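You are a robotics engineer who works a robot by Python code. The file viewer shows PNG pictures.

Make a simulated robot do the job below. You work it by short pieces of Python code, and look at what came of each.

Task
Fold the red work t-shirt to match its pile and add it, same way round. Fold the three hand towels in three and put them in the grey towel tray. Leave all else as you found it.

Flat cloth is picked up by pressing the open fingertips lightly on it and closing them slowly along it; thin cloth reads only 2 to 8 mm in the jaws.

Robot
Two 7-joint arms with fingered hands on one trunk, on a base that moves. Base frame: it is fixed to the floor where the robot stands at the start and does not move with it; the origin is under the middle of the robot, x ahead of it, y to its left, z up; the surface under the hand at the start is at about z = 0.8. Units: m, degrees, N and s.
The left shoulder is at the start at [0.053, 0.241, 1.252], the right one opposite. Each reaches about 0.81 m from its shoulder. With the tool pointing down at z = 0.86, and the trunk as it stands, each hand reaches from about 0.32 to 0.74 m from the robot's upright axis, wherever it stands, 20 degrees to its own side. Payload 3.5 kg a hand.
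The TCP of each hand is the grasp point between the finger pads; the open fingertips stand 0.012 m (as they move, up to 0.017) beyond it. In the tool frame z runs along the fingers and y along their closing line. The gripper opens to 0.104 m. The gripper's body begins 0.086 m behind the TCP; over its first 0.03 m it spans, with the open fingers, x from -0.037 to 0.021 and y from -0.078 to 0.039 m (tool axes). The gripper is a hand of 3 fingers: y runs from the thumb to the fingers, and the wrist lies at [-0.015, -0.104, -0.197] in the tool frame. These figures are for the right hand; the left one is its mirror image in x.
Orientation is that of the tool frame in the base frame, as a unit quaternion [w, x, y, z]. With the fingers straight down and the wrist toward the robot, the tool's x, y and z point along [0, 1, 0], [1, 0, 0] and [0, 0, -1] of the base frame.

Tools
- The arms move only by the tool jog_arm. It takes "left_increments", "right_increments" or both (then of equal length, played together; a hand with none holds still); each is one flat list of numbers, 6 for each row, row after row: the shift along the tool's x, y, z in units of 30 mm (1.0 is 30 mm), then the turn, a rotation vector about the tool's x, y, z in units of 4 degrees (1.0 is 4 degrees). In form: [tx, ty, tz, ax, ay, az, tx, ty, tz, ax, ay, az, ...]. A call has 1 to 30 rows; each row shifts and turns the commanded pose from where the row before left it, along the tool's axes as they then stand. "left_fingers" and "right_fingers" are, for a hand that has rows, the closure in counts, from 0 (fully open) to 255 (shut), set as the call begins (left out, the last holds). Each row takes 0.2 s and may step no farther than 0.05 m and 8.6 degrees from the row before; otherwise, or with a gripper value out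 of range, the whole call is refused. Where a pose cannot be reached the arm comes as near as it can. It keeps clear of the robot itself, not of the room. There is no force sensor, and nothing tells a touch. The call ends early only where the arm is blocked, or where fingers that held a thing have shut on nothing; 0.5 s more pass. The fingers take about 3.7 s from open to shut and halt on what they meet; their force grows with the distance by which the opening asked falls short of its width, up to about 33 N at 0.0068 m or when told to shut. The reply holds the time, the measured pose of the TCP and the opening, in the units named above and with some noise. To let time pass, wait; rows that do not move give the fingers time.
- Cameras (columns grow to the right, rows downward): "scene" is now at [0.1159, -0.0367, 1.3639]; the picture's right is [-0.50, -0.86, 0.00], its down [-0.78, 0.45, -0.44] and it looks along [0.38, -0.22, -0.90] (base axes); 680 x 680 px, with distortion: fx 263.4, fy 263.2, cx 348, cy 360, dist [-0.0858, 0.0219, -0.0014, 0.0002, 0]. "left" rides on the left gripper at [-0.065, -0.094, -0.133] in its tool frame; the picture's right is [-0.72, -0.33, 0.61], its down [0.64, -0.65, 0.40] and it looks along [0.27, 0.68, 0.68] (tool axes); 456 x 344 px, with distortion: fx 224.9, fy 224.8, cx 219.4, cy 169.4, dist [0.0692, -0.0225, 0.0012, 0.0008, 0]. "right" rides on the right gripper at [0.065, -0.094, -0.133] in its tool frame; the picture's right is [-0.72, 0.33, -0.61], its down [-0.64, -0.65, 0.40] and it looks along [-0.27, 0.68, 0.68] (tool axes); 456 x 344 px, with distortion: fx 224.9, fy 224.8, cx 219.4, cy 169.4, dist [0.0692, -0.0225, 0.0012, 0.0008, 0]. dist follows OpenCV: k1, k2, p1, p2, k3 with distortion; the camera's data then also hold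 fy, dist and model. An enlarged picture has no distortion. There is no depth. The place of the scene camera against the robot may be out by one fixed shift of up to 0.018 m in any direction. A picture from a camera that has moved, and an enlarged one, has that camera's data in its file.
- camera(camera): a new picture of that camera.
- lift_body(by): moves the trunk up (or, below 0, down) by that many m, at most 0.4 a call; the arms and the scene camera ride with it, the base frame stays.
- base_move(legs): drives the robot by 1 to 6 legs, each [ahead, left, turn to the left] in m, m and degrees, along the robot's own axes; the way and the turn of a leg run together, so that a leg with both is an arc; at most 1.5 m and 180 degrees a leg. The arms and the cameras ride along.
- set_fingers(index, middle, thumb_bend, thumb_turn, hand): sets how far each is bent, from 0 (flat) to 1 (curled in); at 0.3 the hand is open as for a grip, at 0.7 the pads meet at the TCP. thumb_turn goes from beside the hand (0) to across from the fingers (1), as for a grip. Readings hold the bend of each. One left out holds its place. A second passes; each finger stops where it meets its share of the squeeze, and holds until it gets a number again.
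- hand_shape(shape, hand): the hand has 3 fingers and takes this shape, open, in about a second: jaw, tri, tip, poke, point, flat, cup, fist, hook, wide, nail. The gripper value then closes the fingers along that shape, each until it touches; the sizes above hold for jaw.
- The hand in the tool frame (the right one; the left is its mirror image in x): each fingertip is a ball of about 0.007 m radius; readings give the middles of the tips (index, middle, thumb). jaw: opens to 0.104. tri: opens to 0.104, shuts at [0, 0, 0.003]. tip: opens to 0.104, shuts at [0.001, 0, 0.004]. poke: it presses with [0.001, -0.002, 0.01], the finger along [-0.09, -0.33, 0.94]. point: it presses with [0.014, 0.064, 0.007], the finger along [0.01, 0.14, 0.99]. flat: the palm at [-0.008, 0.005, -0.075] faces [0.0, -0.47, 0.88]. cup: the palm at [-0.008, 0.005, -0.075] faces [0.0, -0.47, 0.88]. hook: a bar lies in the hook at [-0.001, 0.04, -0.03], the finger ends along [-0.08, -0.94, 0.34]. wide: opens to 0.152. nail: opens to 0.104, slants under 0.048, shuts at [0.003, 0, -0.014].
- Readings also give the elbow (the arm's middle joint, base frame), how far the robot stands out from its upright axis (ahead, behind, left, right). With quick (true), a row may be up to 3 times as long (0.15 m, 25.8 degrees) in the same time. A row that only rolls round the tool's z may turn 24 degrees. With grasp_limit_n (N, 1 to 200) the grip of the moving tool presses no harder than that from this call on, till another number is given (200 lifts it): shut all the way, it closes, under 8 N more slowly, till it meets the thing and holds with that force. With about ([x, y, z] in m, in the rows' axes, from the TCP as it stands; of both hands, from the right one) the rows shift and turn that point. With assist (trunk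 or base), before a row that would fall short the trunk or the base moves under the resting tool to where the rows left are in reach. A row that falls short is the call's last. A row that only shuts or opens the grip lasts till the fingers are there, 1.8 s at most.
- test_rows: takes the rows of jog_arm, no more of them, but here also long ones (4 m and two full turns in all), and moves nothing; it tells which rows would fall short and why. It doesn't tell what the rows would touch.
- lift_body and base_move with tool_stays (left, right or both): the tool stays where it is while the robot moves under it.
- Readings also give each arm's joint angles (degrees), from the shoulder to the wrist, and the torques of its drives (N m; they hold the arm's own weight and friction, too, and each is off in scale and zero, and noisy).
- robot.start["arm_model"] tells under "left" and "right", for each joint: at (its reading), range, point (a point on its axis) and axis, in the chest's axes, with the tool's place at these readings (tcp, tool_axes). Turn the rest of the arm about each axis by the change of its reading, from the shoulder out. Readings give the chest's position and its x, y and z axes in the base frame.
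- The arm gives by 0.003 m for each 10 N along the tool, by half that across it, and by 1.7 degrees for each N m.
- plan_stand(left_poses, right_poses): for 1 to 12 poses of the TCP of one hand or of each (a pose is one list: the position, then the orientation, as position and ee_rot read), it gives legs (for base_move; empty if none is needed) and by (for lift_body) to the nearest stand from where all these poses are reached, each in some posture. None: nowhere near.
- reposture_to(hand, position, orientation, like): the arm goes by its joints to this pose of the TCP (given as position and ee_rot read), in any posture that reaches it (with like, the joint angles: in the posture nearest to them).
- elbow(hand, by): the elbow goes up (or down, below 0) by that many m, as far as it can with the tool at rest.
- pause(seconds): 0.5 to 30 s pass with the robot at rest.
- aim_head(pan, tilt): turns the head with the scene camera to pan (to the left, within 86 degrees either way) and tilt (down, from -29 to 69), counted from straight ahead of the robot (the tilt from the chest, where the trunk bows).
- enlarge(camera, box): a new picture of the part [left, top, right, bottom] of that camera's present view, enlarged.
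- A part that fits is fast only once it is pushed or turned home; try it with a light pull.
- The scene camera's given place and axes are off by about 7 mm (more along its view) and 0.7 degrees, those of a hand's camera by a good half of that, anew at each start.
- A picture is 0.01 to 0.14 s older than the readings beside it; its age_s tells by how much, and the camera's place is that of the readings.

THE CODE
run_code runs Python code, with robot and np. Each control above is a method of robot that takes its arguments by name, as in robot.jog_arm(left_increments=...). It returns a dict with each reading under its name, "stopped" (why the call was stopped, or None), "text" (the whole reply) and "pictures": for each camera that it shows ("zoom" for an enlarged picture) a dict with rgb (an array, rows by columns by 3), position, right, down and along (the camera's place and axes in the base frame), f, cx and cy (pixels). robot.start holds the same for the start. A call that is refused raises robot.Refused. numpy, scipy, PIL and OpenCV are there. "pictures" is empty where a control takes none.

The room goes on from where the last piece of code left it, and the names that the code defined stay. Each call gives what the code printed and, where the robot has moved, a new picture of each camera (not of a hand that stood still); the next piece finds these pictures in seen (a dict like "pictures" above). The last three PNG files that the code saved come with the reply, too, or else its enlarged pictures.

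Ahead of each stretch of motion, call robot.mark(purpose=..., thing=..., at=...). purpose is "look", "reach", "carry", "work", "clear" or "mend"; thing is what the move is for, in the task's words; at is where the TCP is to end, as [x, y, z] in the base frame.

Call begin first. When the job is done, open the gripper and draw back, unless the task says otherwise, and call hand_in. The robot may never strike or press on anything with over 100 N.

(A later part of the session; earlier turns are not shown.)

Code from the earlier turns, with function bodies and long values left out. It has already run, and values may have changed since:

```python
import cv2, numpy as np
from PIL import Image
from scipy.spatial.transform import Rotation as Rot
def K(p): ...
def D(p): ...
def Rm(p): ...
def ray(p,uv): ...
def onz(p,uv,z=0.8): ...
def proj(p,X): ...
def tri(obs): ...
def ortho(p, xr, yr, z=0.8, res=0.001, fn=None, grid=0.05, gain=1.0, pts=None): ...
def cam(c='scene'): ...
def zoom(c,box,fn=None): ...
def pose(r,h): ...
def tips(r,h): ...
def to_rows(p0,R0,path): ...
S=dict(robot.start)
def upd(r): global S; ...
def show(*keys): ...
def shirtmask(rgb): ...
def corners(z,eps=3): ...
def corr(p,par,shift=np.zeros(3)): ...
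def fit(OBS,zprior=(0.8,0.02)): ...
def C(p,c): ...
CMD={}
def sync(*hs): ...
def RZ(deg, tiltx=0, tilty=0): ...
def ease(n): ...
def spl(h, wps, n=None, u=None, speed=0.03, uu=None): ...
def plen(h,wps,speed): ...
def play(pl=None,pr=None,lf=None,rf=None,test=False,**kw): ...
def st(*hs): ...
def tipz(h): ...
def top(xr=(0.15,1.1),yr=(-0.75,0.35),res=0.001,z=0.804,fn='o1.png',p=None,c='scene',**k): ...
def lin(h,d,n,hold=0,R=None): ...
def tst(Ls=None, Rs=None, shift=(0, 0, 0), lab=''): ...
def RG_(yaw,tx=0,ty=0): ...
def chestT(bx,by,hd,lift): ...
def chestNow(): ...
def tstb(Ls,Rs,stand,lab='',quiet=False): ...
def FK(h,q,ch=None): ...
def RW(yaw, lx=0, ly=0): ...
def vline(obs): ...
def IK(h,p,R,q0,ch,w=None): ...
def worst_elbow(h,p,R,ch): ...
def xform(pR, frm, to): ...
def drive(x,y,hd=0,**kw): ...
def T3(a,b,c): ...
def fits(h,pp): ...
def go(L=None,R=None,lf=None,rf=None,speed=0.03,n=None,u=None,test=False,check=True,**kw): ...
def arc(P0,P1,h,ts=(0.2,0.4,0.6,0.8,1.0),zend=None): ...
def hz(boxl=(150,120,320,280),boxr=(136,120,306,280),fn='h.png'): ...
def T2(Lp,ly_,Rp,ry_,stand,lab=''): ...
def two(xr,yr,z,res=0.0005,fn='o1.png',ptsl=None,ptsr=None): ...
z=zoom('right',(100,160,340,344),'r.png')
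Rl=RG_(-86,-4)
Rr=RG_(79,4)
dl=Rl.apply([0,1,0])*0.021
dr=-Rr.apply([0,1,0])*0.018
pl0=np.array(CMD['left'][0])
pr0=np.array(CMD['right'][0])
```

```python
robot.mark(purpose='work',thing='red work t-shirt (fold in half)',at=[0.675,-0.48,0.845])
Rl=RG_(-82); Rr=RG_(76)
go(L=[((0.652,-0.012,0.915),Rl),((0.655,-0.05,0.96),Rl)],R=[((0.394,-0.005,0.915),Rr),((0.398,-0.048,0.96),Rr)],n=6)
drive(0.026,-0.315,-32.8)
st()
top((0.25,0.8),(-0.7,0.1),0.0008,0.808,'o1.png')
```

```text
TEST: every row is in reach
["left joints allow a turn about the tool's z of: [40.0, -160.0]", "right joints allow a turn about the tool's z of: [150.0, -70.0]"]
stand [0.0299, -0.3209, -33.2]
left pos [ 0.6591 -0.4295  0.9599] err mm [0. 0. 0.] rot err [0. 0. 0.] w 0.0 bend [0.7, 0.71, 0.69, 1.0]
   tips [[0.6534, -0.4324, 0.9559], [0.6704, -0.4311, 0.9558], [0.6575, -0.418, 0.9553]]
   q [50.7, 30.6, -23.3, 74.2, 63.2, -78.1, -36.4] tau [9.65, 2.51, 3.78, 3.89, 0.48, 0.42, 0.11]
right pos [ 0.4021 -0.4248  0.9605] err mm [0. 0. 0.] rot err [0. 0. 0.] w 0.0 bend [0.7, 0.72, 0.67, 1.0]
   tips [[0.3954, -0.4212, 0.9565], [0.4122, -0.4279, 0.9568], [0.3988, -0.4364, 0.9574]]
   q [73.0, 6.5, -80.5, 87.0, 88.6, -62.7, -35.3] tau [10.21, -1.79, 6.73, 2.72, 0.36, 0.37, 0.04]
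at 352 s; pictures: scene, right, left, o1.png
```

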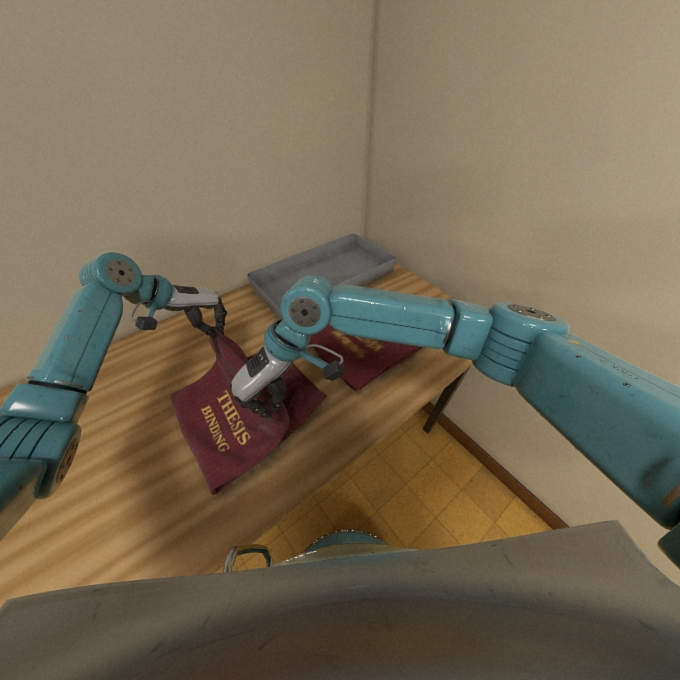

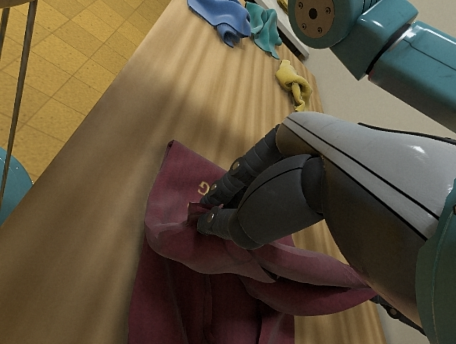

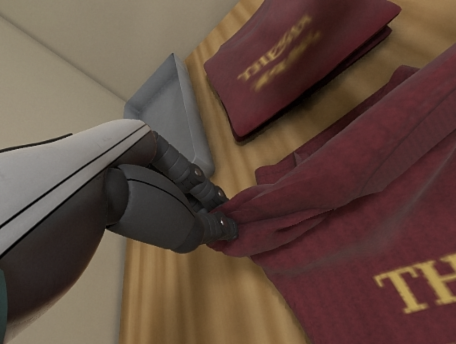

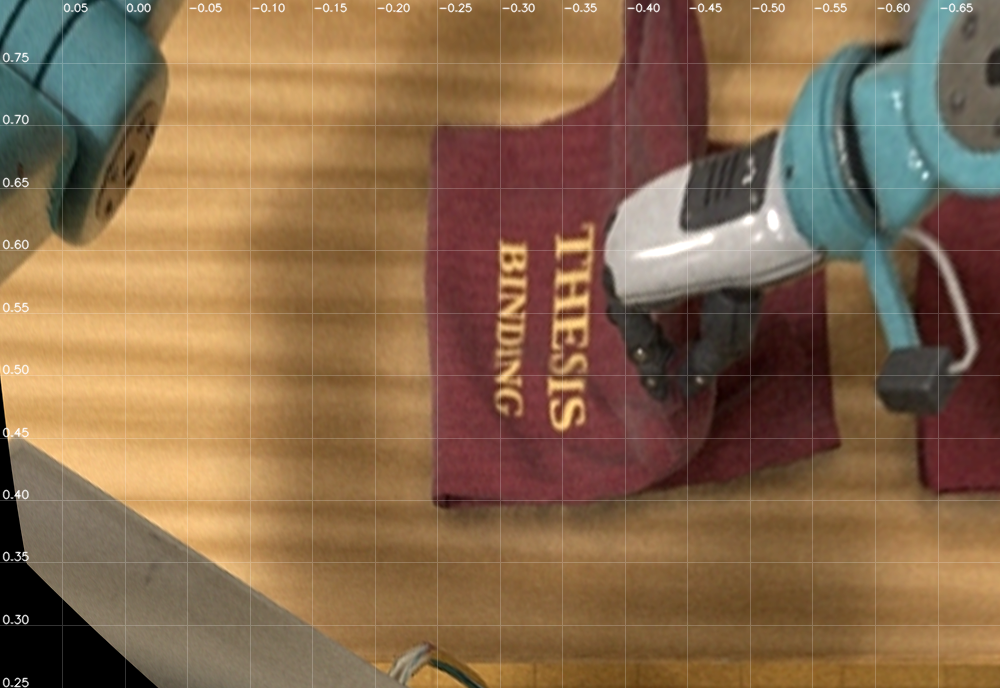

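```python
Rl=RG_(-82); Rr=RG_(76)
L=[((0.664,-0.462,0.925),Rl),((0.669,-0.488,0.88),Rl),((0.672,-0.497,0.845),Rl)]
R=[((0.408,-0.462,0.925),Rr),((0.414,-0.494,0.88),Rr),((0.417,-0.506,0.843),Rr)]
go(L=L,R=R,n=8)
st()
top((0.25,0.8),(-0.7,-0.1),0.0006,0.818,'o1.png')
```

```text
TEST: every row is in reach
["left joints allow a turn about the tool's z of: [10.0, -110.0]", "right joints allow a turn about the tool's z of: [150.0, -40.0]"]
left pos [ 0.6715 -0.4973  0.8454] err mm [-0.5 -0.3  0.4] rot err [ 0.  -0.2  0.1] w 0.0 bend [0.7, 0.71, 0.69, 1.0]
   tips [[0.6658, -0.5002, 0.8414], [0.6828, -0.4988, 0.8412], [0.6698, -0.4858, 0.8408]]
   q [57.1, 14.5, -26.8, 37.8, 60.5, -59.6, -54.7] tau [10.49, 0.81, 2.0, 4.45, 0.44, 0.27, 0.12]
right pos [ 0.4167 -0.5059  0.8433] err mm [-0.3  0.1  0.3] rot err [-0.1  0.1 -0.1] w 0.0 bend [0.7, 0.72, 0.67, 1.0]
   tips [[0.4099, -0.5024, 0.8393], [0.4269, -0.5089, 0.8396], [0.4135, -0.5175, 0.8402]]
   q [62.4, 8.4, -79.1, 66.5, 92.3, -60.8, -63.5] tau [10.38, -0.59, 4.76, 2.77, 0.23, 0.17, 0.09]
at 354 s; pictures: scene, right, left, o1.png
```

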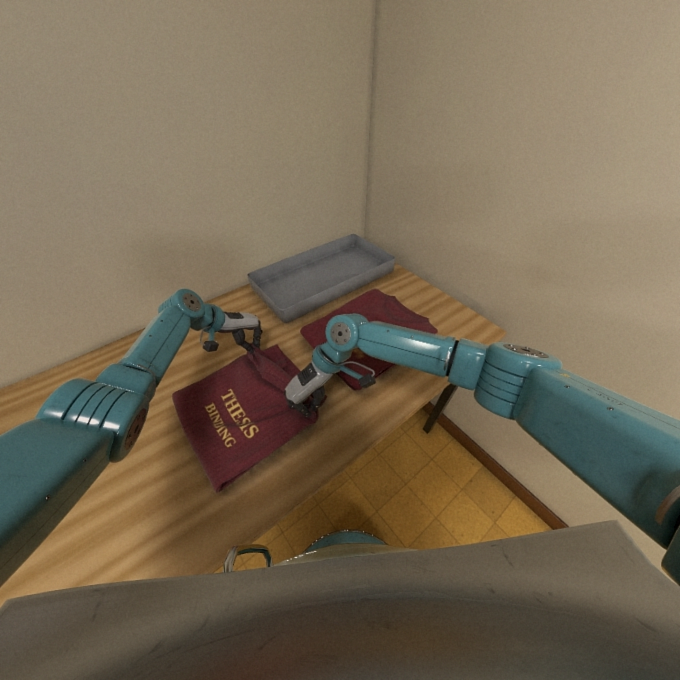

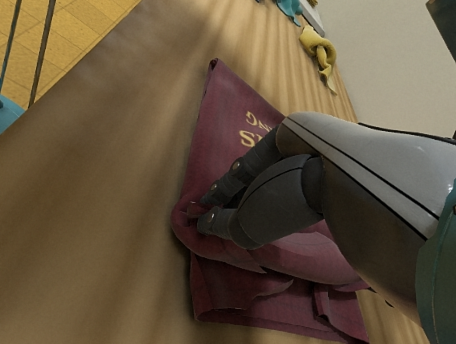

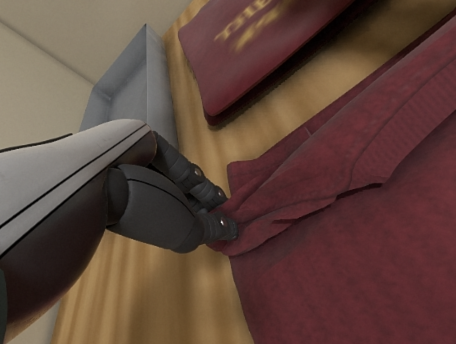

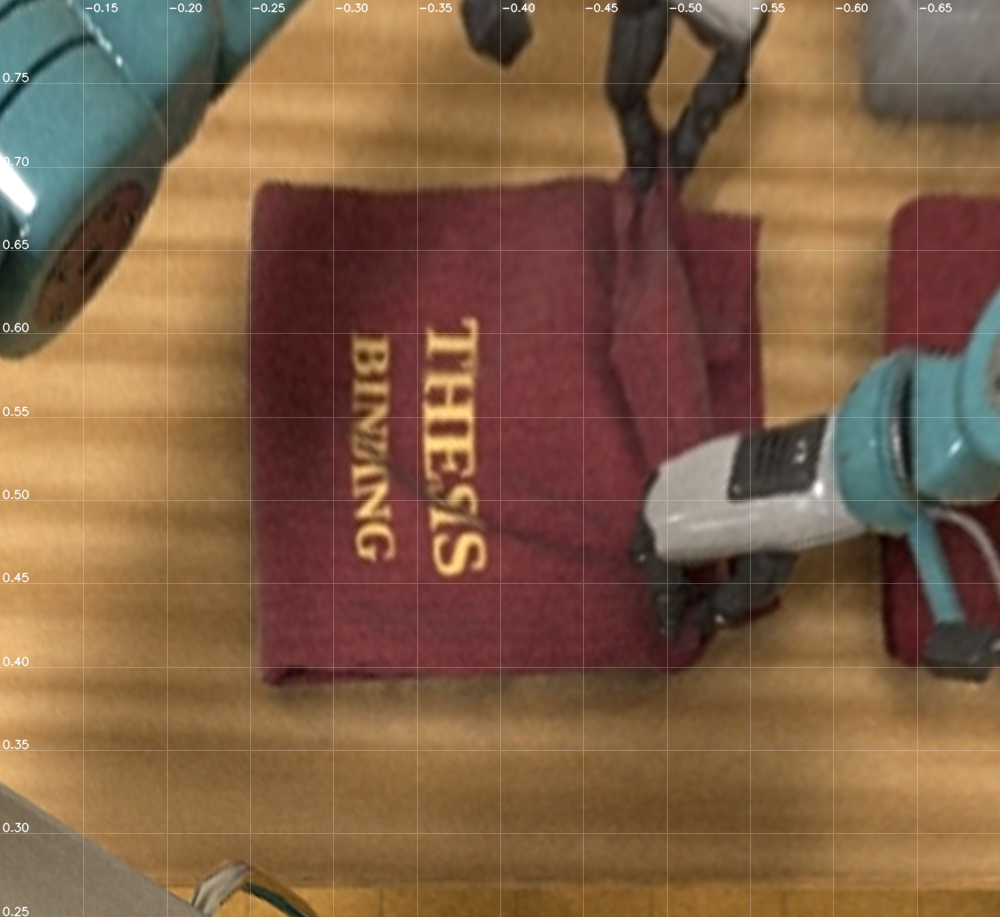

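```python
robot.mark(purpose='clear',thing='red work t-shirt (collar end)',at=[0.668,-0.495,0.838])
Rl=RG_(-82,-8); Rr=RG_(76,8)
go(L=[((0.668,-0.495,0.838),Rl)],R=[((0.42,-0.504,0.835),Rr)],lf=125,rf=125,n=9)
st()
hz((130,100,456,344),(20,100,346,344))
two((0.35,0.74),(-0.65,-0.38),0.82,0.0004)
```

```text
TEST: every row is in reach
["left joints allow a turn about the tool's z of: [10.0, -130.0]", "right joints allow a turn about the tool's z of: [140.0, -30.0]"]
left pos [ 0.6676 -0.4952  0.838 ] err mm [-0.4 -0.2  0. ] rot err [ 0.2 -0.1  0.1] w 0.0529 bend [0.49, 0.5, 0.5, 1.0]
   tips [[0.6668, -0.5297, 0.8388], [0.6833, -0.5272, 0.8392], [0.6633, -0.4619, 0.8296]]
   q [50.5, 16.6, -22.2, 44.0, 66.1, -56.3, -60.0] tau [10.25, 1.29, 2.64, 4.59, 0.64, 0.17, 0.16]
right pos [ 0.4197 -0.5042  0.8349] err mm [-0.3 -0.2 -0.1] rot err [-0.1  0.1 -0.1] w 0.0536 bend [0.49, 0.5, 0.49, 1.0]
   tips [[0.4211, -0.4701, 0.827], [0.4383, -0.4756, 0.827], [0.4117, -0.5383, 0.8358]]
   q [65.9, 4.7, -85.0, 64.7, 88.0, -60.9, -56.8] tau [10.47, -1.49, 5.28, 2.6, 0.32, 0.25, -0.02]
at 357 s; pictures: scene, right, left, a.png, b.png, o1.png
```

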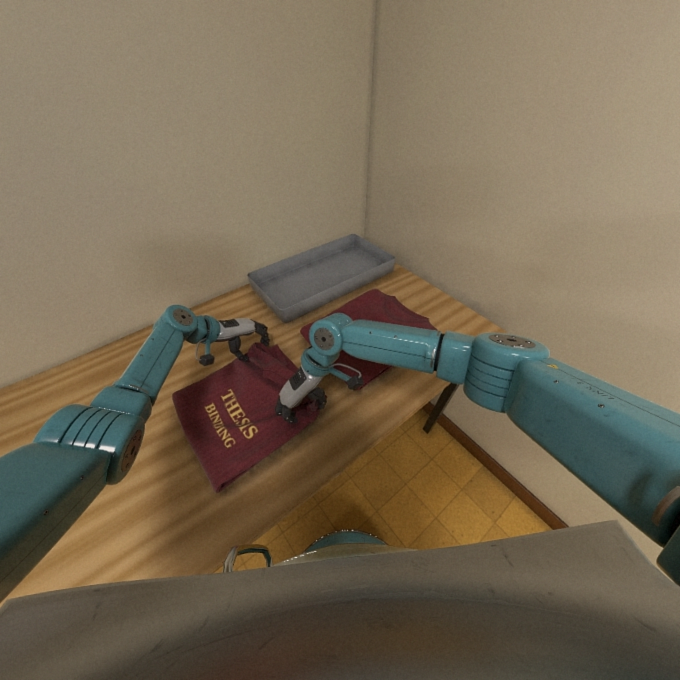

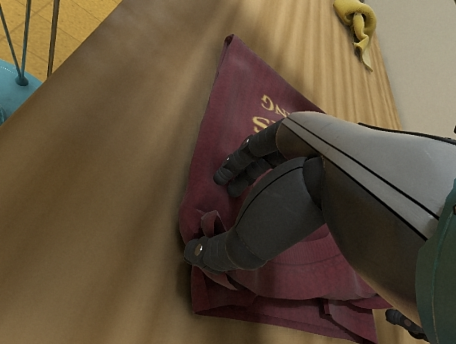

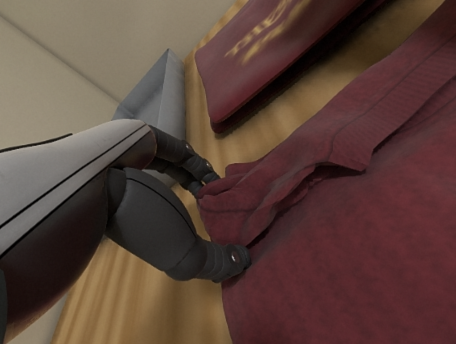

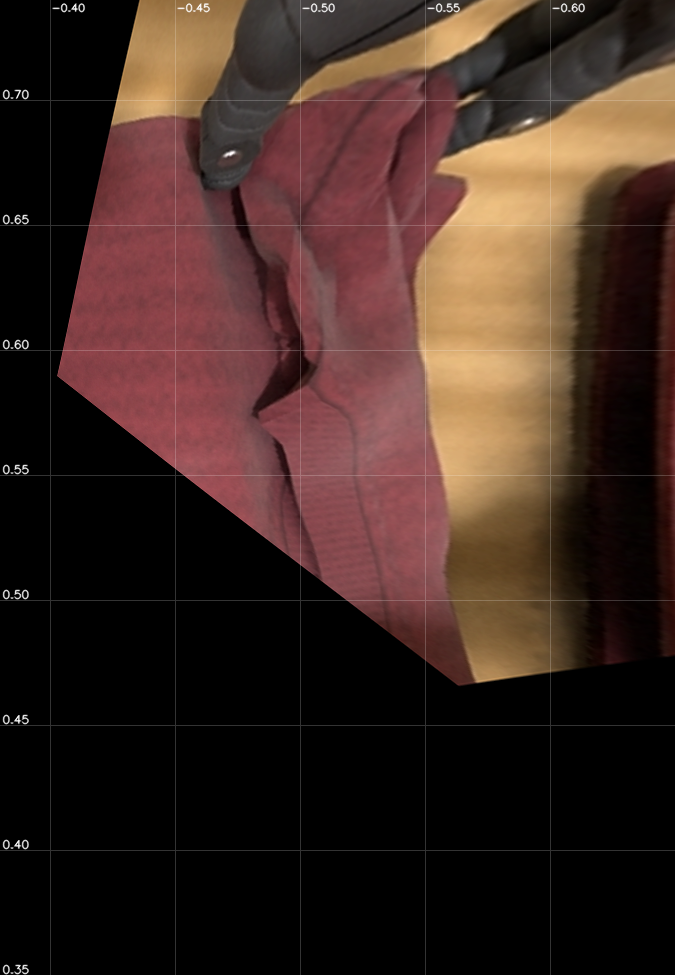

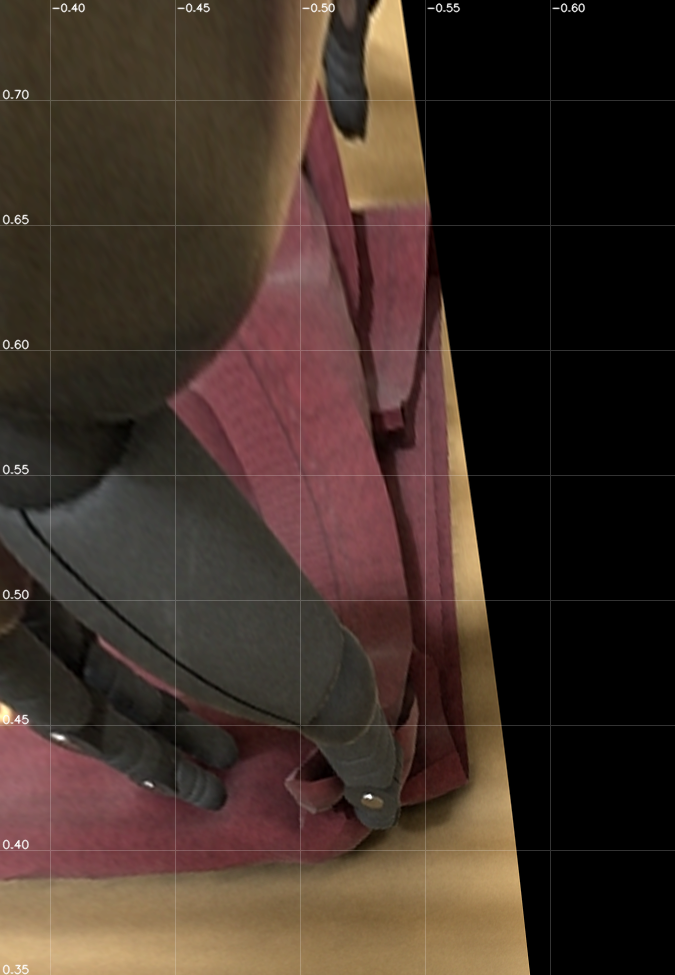

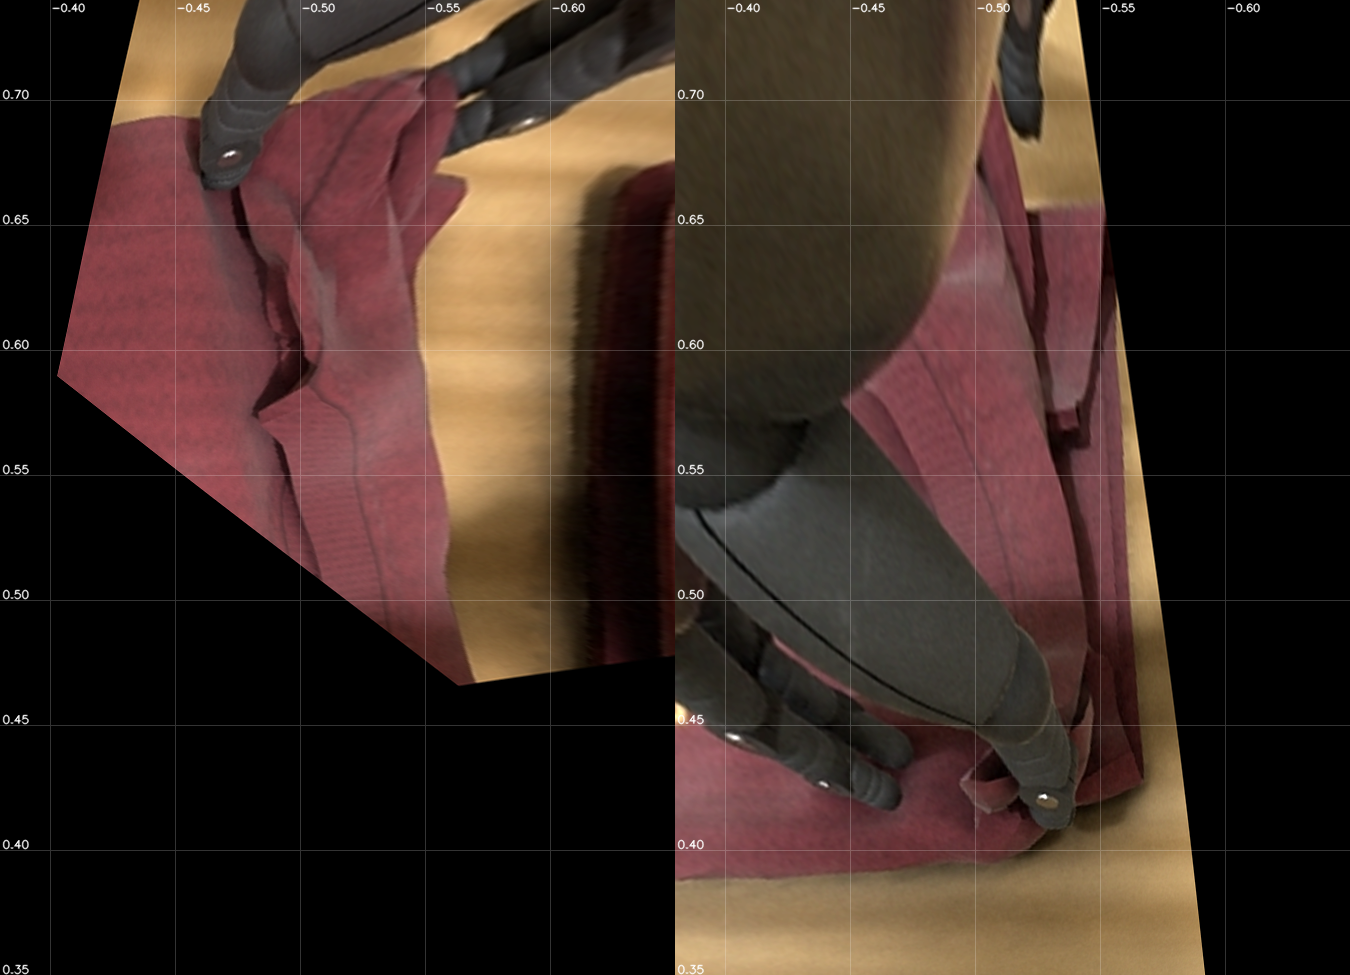

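```python
def tcp_for(tip,R,side,half):
    off=np.array([0,half if side=='f' else -half,0.0035]); return np.array(tip,float)-R.apply(off)
robot.mark(purpose='work',thing='red work t-shirt (smooth the collar)',at=[0.62,-0.6,0.85])
Rl=RG_(-84,-22); Rr=RG_(78,22); hf=0.029
Lt=[(0.645,-0.447,0.830),(0.618,-0.447,0.8225),(0.615,-0.50,0.822),(0.615,-0.555,0.8225),(0.617,-0.578,0.836)]
Rt=[(0.445,-0.458,0.828),(0.462,-0.462,0.8225),(0.464,-0.515,0.822),(0.466,-0.57,0.8225),(0.467,-0.588,0.836)]
L=[(tcp_for(t,R_,'t',h_),R_) for t,R_,h_ in zip(Lt,[RG_(-83,-18),Rl,Rl,Rl,Rl],[0.031,hf,hf,hf,hf])]
R=[(tcp_for(t,R_,'f',h_),R_) for t,R_,h_ in zip(Rt,[RG_(77,18),Rr,Rr,Rr,Rr],[0.031,hf,hf,hf,hf])]
for a in L+R: print(np.round(a[0],3))
go(L=L,R=R,lf=150,rf=150,n=15,u=[0,0.17,0.3,0.56,0.84,1])
st()
top((0.25,0.8),(-0.7,-0.1),0.0006,0.818,'o1.png')
hz((130,100,456,344),(20,100,346,344))
```

```text
[ 0.648 -0.475  0.844]
[ 0.621 -0.472  0.837]
[ 0.618 -0.525  0.837]
[ 0.618 -0.58   0.837]
[ 0.62  -0.603  0.851]
[ 0.439 -0.486  0.84 ]
[ 0.457 -0.487  0.836]
[ 0.459 -0.54   0.835]
[ 0.461 -0.595  0.836]
[ 0.462 -0.613  0.849]
TEST: every row is in reach
STOPPED: stopped in row 11 (left hand): the held thing left the tool; the commanded pose is now the measured one
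["left joints allow a turn about the tool's z of: [20.0, -70.0]", "right joints allow a turn about the tool's z of: [150.0, 0.0]", 'stopped in row 11 (left hand): the held thing left the tool; the commanded pose is now the measured one']
left pos [ 0.6172 -0.5693  0.8369] err mm [0. 0. 0.] rot err [0. 0. 0.] w 0.0398 bend [0.54, 0.54, 0.55, 1.0]
   tips [[0.6147, -0.5974, 0.8437], [0.6305, -0.5945, 0.8448], [0.6146, -0.5447, 0.8232]]
   q [43.4, 9.6, -17.7, 48.5, 73.2, -47.9, -69.3] tau [9.57, -0.84, 1.95, 4.56, 0.85, 0.28, 0.08]
right pos [ 0.4596 -0.5862  0.8364] err mm [0. 0. 0.] rot err [0. 0. 0.] w 0.0171 bend [0.63, 0.63, 0.63, 1.0]
   tips [[0.4564, -0.5723, 0.8278], [0.4731, -0.5751, 0.8267], [0.456, -0.6022, 0.8397]]
   q [71.6, -5.9, -85.1, 38.6, 85.2, -69.6, -69.6] tau [11.58, -2.28, 3.34, 1.92, 0.17, 0.04, 0.05]
at 360 s; pictures: scene, right, left, o1.png, h.png
```

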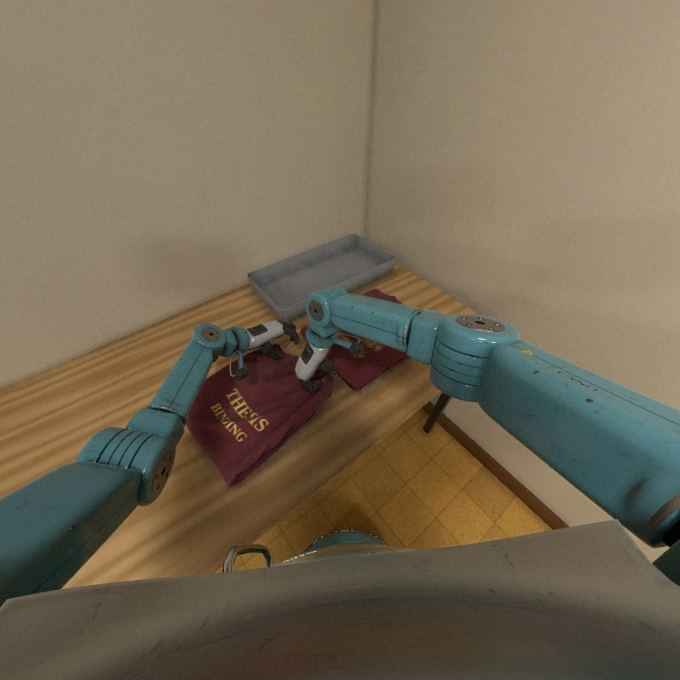

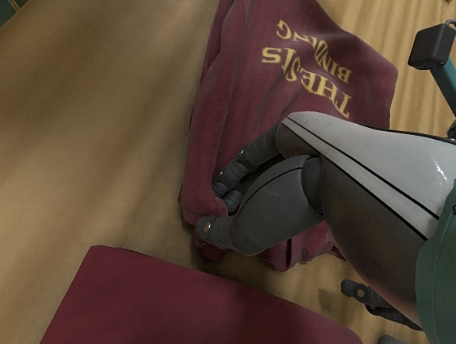

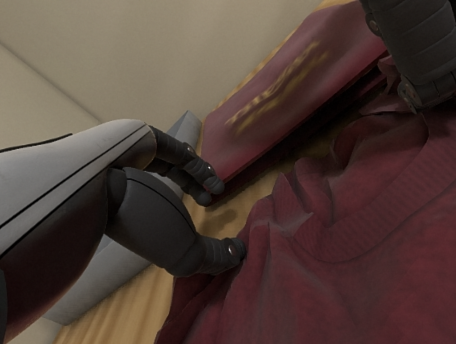

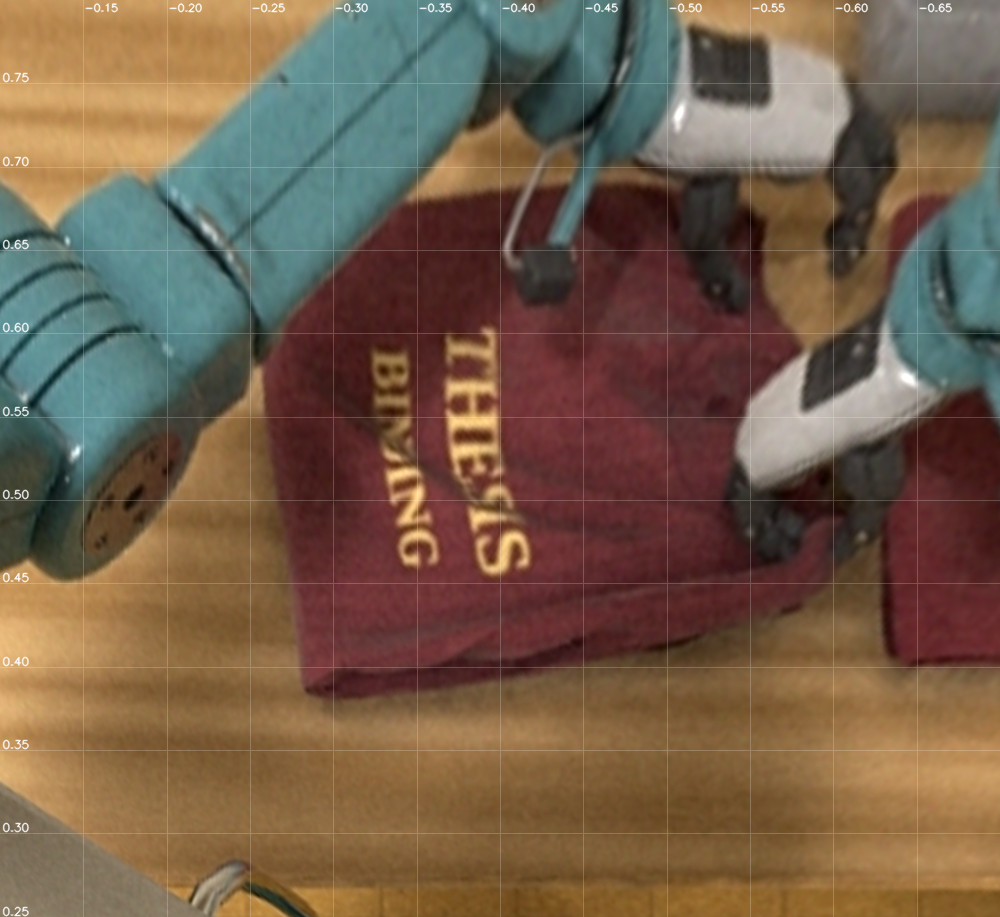

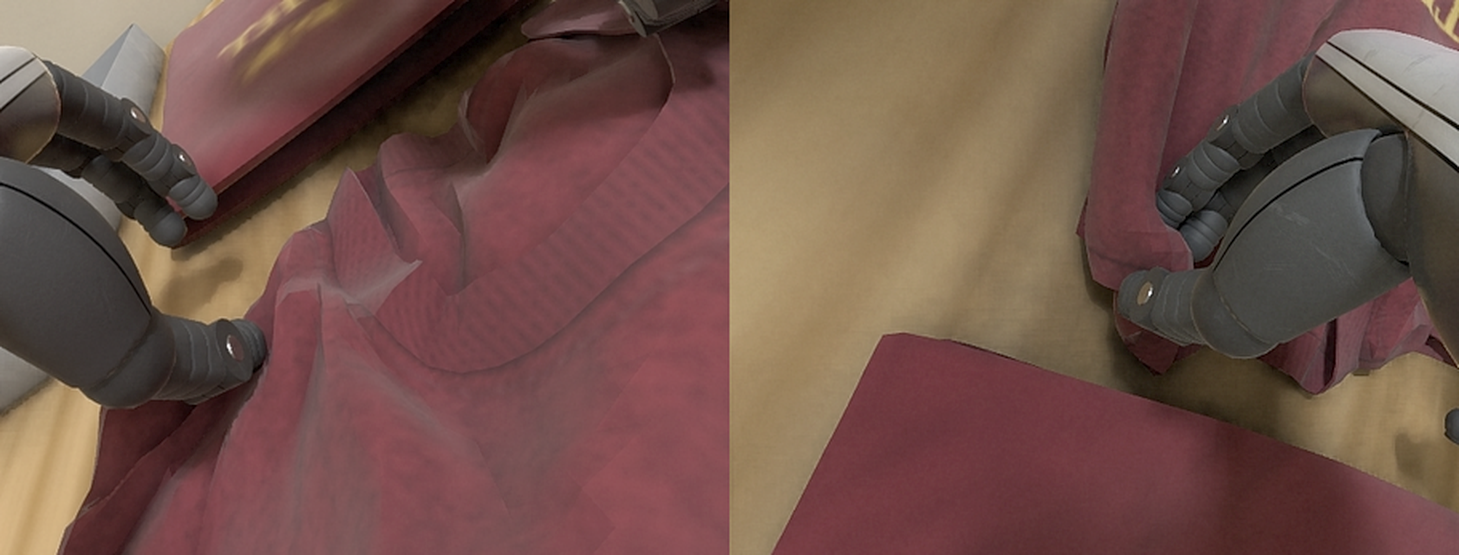

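```python
z=zoom('scene',(170,320,370,500),'s.png'); Image.fromarray(np.clip((z['rgb']/255.)**0.7*255,0,255).astype(np.uint8)).resize((1020,1020),Image.LANCZOS).save('s.png')
z=zoom('right',(140,140,340,300)); Image.fromarray(np.clip((z['rgb']/255.)**0.7*255,0,255).astype(np.uint8)).resize((1140,860),Image.LANCZOS).save('r.png')
z=cam('left'); Image.fromarray(np.clip((z['rgb']/255.)**0.7*255,0,255).astype(np.uint8)).resize((1140,860),Image.LANCZOS).save('l.png')
print(S['text'])
```

```text
time_s: 359.3
left_position: [0.6172, -0.5693, 0.8369]
left_ee_rot: [0.202, 0.978, 0.051, 0.01]
left_grip_width: 0.0398
left_shape: jaw
left_bend: [0.54, 0.54, 0.55, 1.0]
left_fingertips: [[-0.0054, 0.0281, 0.0047], [0.0106, 0.0274, 0.0032], [0.0, -0.0281, 0.0028]]
left_joint angles: [43.4, 9.6, -17.7, 48.5, 73.2, -47.9, -69.3]
left_joint torques: [9.57, -0.84, 1.95, 4.56, 0.85, 0.28, 0.08]
left_elbow: [0.398, -0.226, 1.033]
right_position: [0.4596, -0.5862, 0.8364]
right_ee_rot: [-0.017, 0.105, 0.978, -0.177]
right_grip_width: 0.0171
right_shape: jaw
right_bend: [0.63, 0.63, 0.63, 1.0]
right_fingertips: [[0.0061, 0.0151, 0.0035], [-0.0108, 0.0162, 0.0043], [0.0001, -0.0165, 0.0026]]
right_joint angles: [71.6, -5.9, -85.1, 38.6, 85.2, -69.6, -69.6]
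right_joint torques: [11.58, -2.28, 3.34, 1.92, 0.17, 0.04, 0.05]
right_elbow: [0.201, -0.651, 1.134]
left joints allow a turn about the tool's z of: [20.0, -70.0]
right joints allow a turn about the tool's z of: [150.0, 0.0]
trunk travel left (down, up): [-0.347, 0.407]
robot x, y, heading: [0.0299, -0.3213, -33.2]
stands out: [0.68, 0.24, 0.34, 0.3]
chest position: [0.0543, -0.3395, 1.2532]
chest axes: [[0.8335, -0.5446, -0.0927], [0.547, 0.8371, 0.0002], [0.0775, -0.0508, 0.9957]]
head pan, tilt: [-5.1, 52.0]
stopped in row 11 (left hand): the held thing left the tool; the commanded pose is now the measured one
at 360 s; pictures: s.png, r.png, l.png
```

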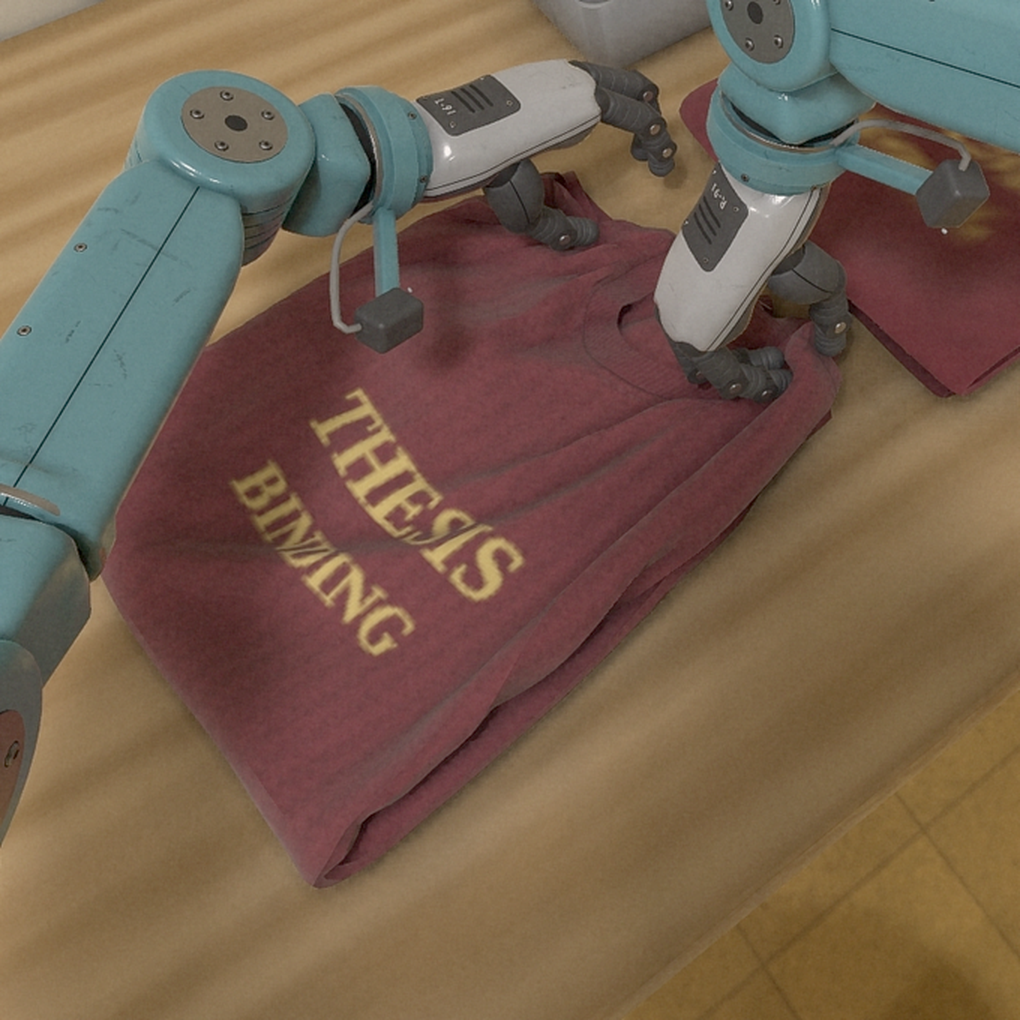

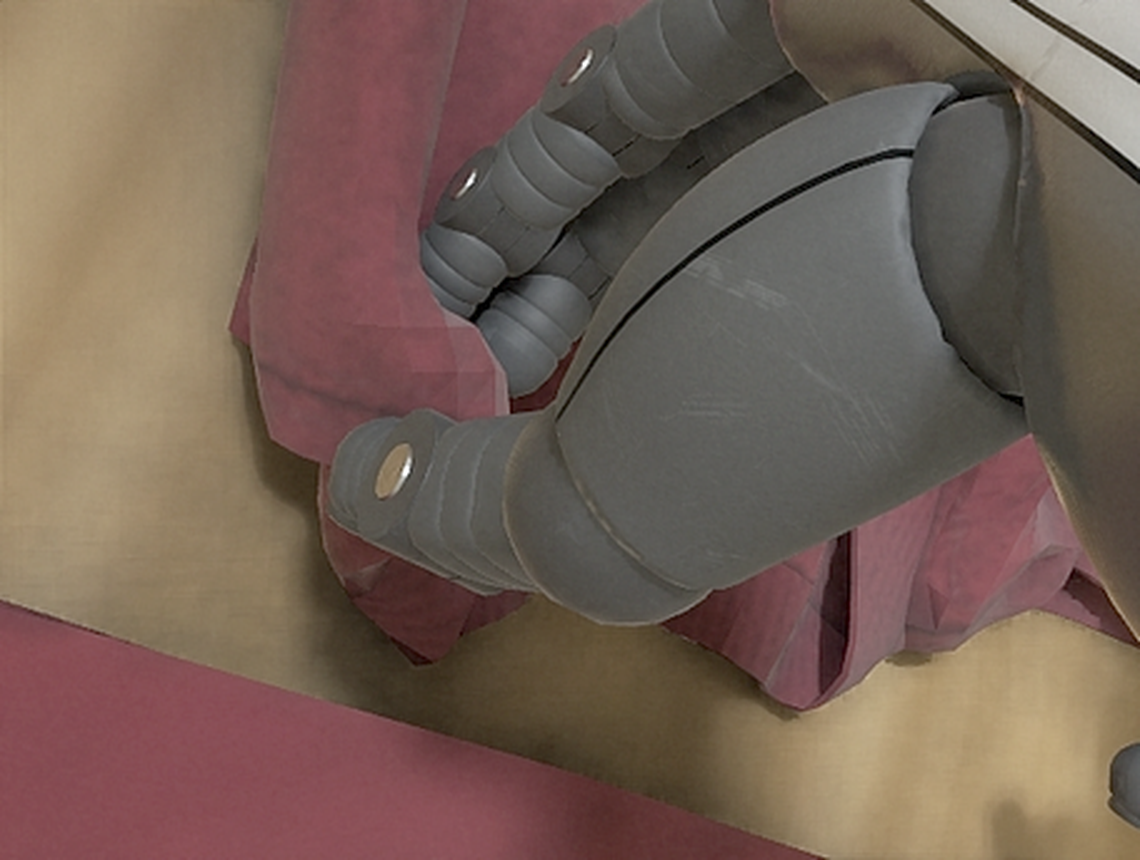

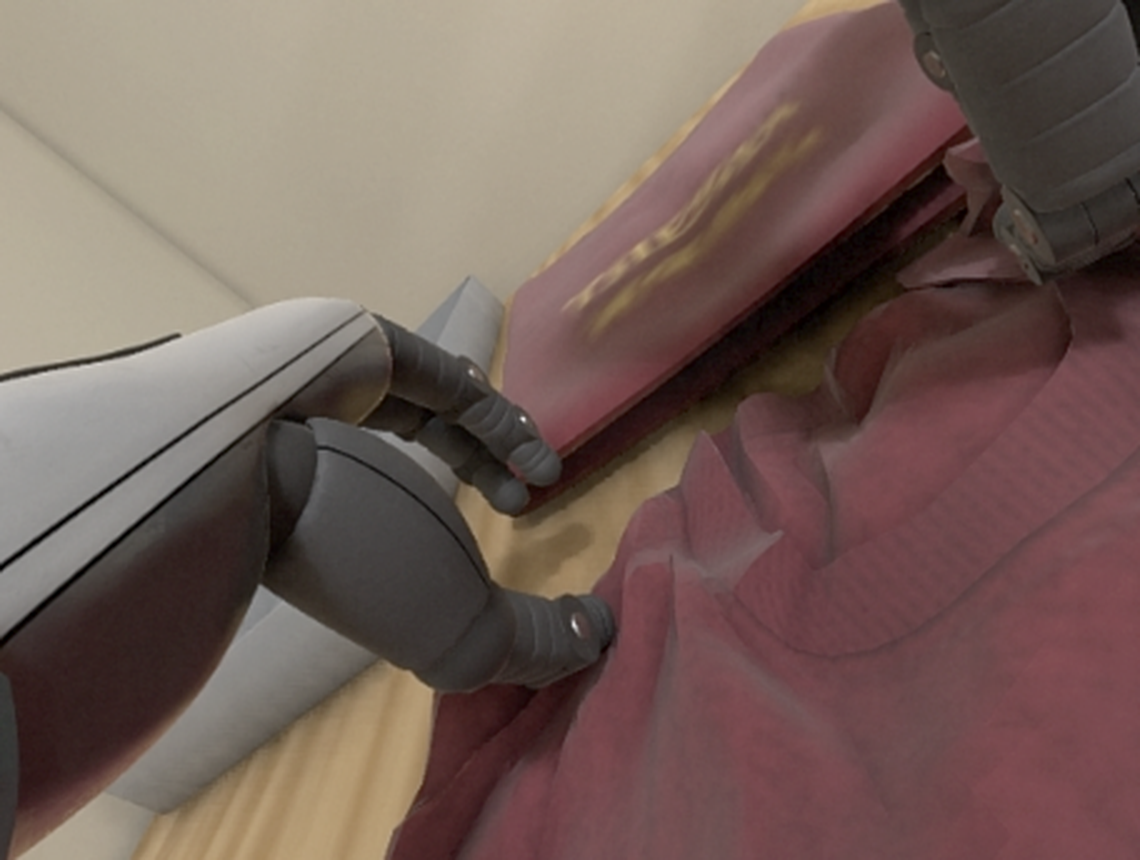

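```python
robot.mark(purpose='mend',thing='red work t-shirt (spread the collar end)',at=[0.69,-0.54,0.87])
pl0,Rl=CMD['left']; pr0,Rr=CMD['right']; pl0=np.array(pl0); pr0=np.array(pr0)
L=[(pl0+[0.012,0.002,-0.001],Rl),(pl0+[0.045,0.008,-0.0015],Rl),(pl0+[0.07,0.014,-0.001],Rl),(pl0+[0.078,0.03,0.03],RG_(-84,-14)),((0.675,-0.50,0.895),RG_(-84,-5))]
R=[(pr0+[-0.012,0.001,0.0],Rr),(pr0+[-0.045,0.004,-0.002],Rr),(pr0+[-0.072,0.008,-0.004],Rr),(pr0+[-0.08,0.025,0.03],RG_(77,14)),((0.40,-0.52,0.895),RG_(76,5))]
go(L=L,R=R,lf=135,rf=135,n=14,u=[0,0.17,0.4,0.6,0.8,1])
st()
top((0.25,0.8),(-0.7,-0.1),0.0006,0.818,'o1.png')
def bz(c,box,fn,size=None,g=0.7):
    z=zoom(c,box) if box is not None else cam(c); im=Image.fromarray(np.clip((z['rgb']/255.)**g*255,0,255).astype(np.uint8))
    im.resize(size or ((1020,1020) if c=='scene' else (1026,774)),Image.LANCZOS).save(fn); return z
_=bz('scene',(170,320,370,500),'s.png')
```

```text
TEST: left hand would fall short: row 7, 8 (row 7: the arm is stretched; short by 0.015 m and 0.0 degrees; another posture of the arm reaches the last pose; with assist the robot looks for a place from which the rows are in reach)
Traceback (most recent call last):
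  File "code127", line 5, in <module>
    go(L=L,R=R,lf=135,rf=135,n=14,u=[0,0.17,0.4,0.6,0.8,1])
    ~~^^^^^^^^^^^^^^^^^^^^^^^^^^^^^^^^^^^^^^^^^^^^^^^^^^^^^
  File "code72", line 12, in go
    if check and not play(pl,pr,test=True): raise RuntimeError('out of reach')
                                            ^^^^^^^^^^^^^^^^^^^^^^^^^^^^^^^^^^
RuntimeError: out of reach
at 360 s; pictures: scene
```

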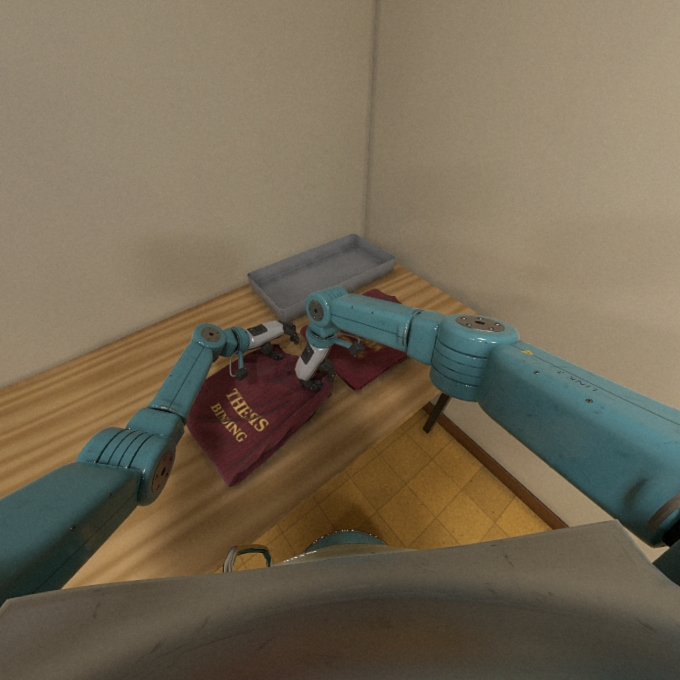

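```python
def bz(c,box,fn,size=None,g=0.7):
    z=zoom(c,box) if box is not None else cam(c); im=Image.fromarray(np.clip((z['rgb']/255.)**g*255,0,255).astype(np.uint8))
    im.resize(size or ((1020,1020) if c=='scene' else (1026,774)),Image.LANCZOS).save(fn); return z
def ly(R,a): return Rot.from_euler('y',a,degrees=True)*R
L=[(pl0+[0.011,0.002,-0.001],ly(Rl,-2)),(pl0+[0.043,0.008,-0.0015],ly(Rl,-8)),(pl0+[0.068,0.014,-0.0012],ly(Rl,-13)),(pl0+[0.076,0.03,0.03],ly(RG_(-84,-14),-12)),((0.67,-0.49,0.895),ly(RG_(-84,-5),-4))]
go(L=L,R=R,lf=135,rf=135,n=14,u=[0,0.17,0.4,0.6,0.8,1])
st()
top((0.25,0.8),(-0.7,-0.1),0.0006,0.818,'o1.png')
_=bz('scene',(170,320,370,500),'s.png')
```

```text
TEST: every row is in reach
["left joints allow a turn about the tool's z of: [30.0, -140.0]", "right joints allow a turn about the tool's z of: [200.0, -70.0]"]
left pos [ 0.6702 -0.4904  0.8956] err mm [ 0.2 -0.4  0.6] rot err [0.  0.1 0. ] w 0.0484 bend [0.51, 0.51, 0.52, 1.0]
   tips [[0.6674, -0.5223, 0.895], [0.6848, -0.5204, 0.8961], [0.6673, -0.4587, 0.8887]]
   q [50.3, 20.9, -24.2, 59.6, 60.3, -63.3, -49.0] tau [10.51, 0.63, 3.0, 4.22, 0.64, 0.31, 0.06]
right pos [ 0.4001 -0.5199  0.895 ] err mm [0.1 0.1 0. ] rot err [ 0.1 -0.2  0.1] w 0.0493 bend [0.51, 0.51, 0.5, 1.0]
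   tips [[0.4012, -0.4893, 0.8887], [0.4185, -0.4917, 0.8893], [0.3924, -0.5518, 0.8942]]
   q [68.3, 13.6, -80.0, 80.2, 88.6, -65.3, -50.4] tau [10.21, -0.66, 6.11, 2.71, 0.32, 0.3, 0.04]
at 364 s; pictures: scene, right, left, o1.png, s.png
```

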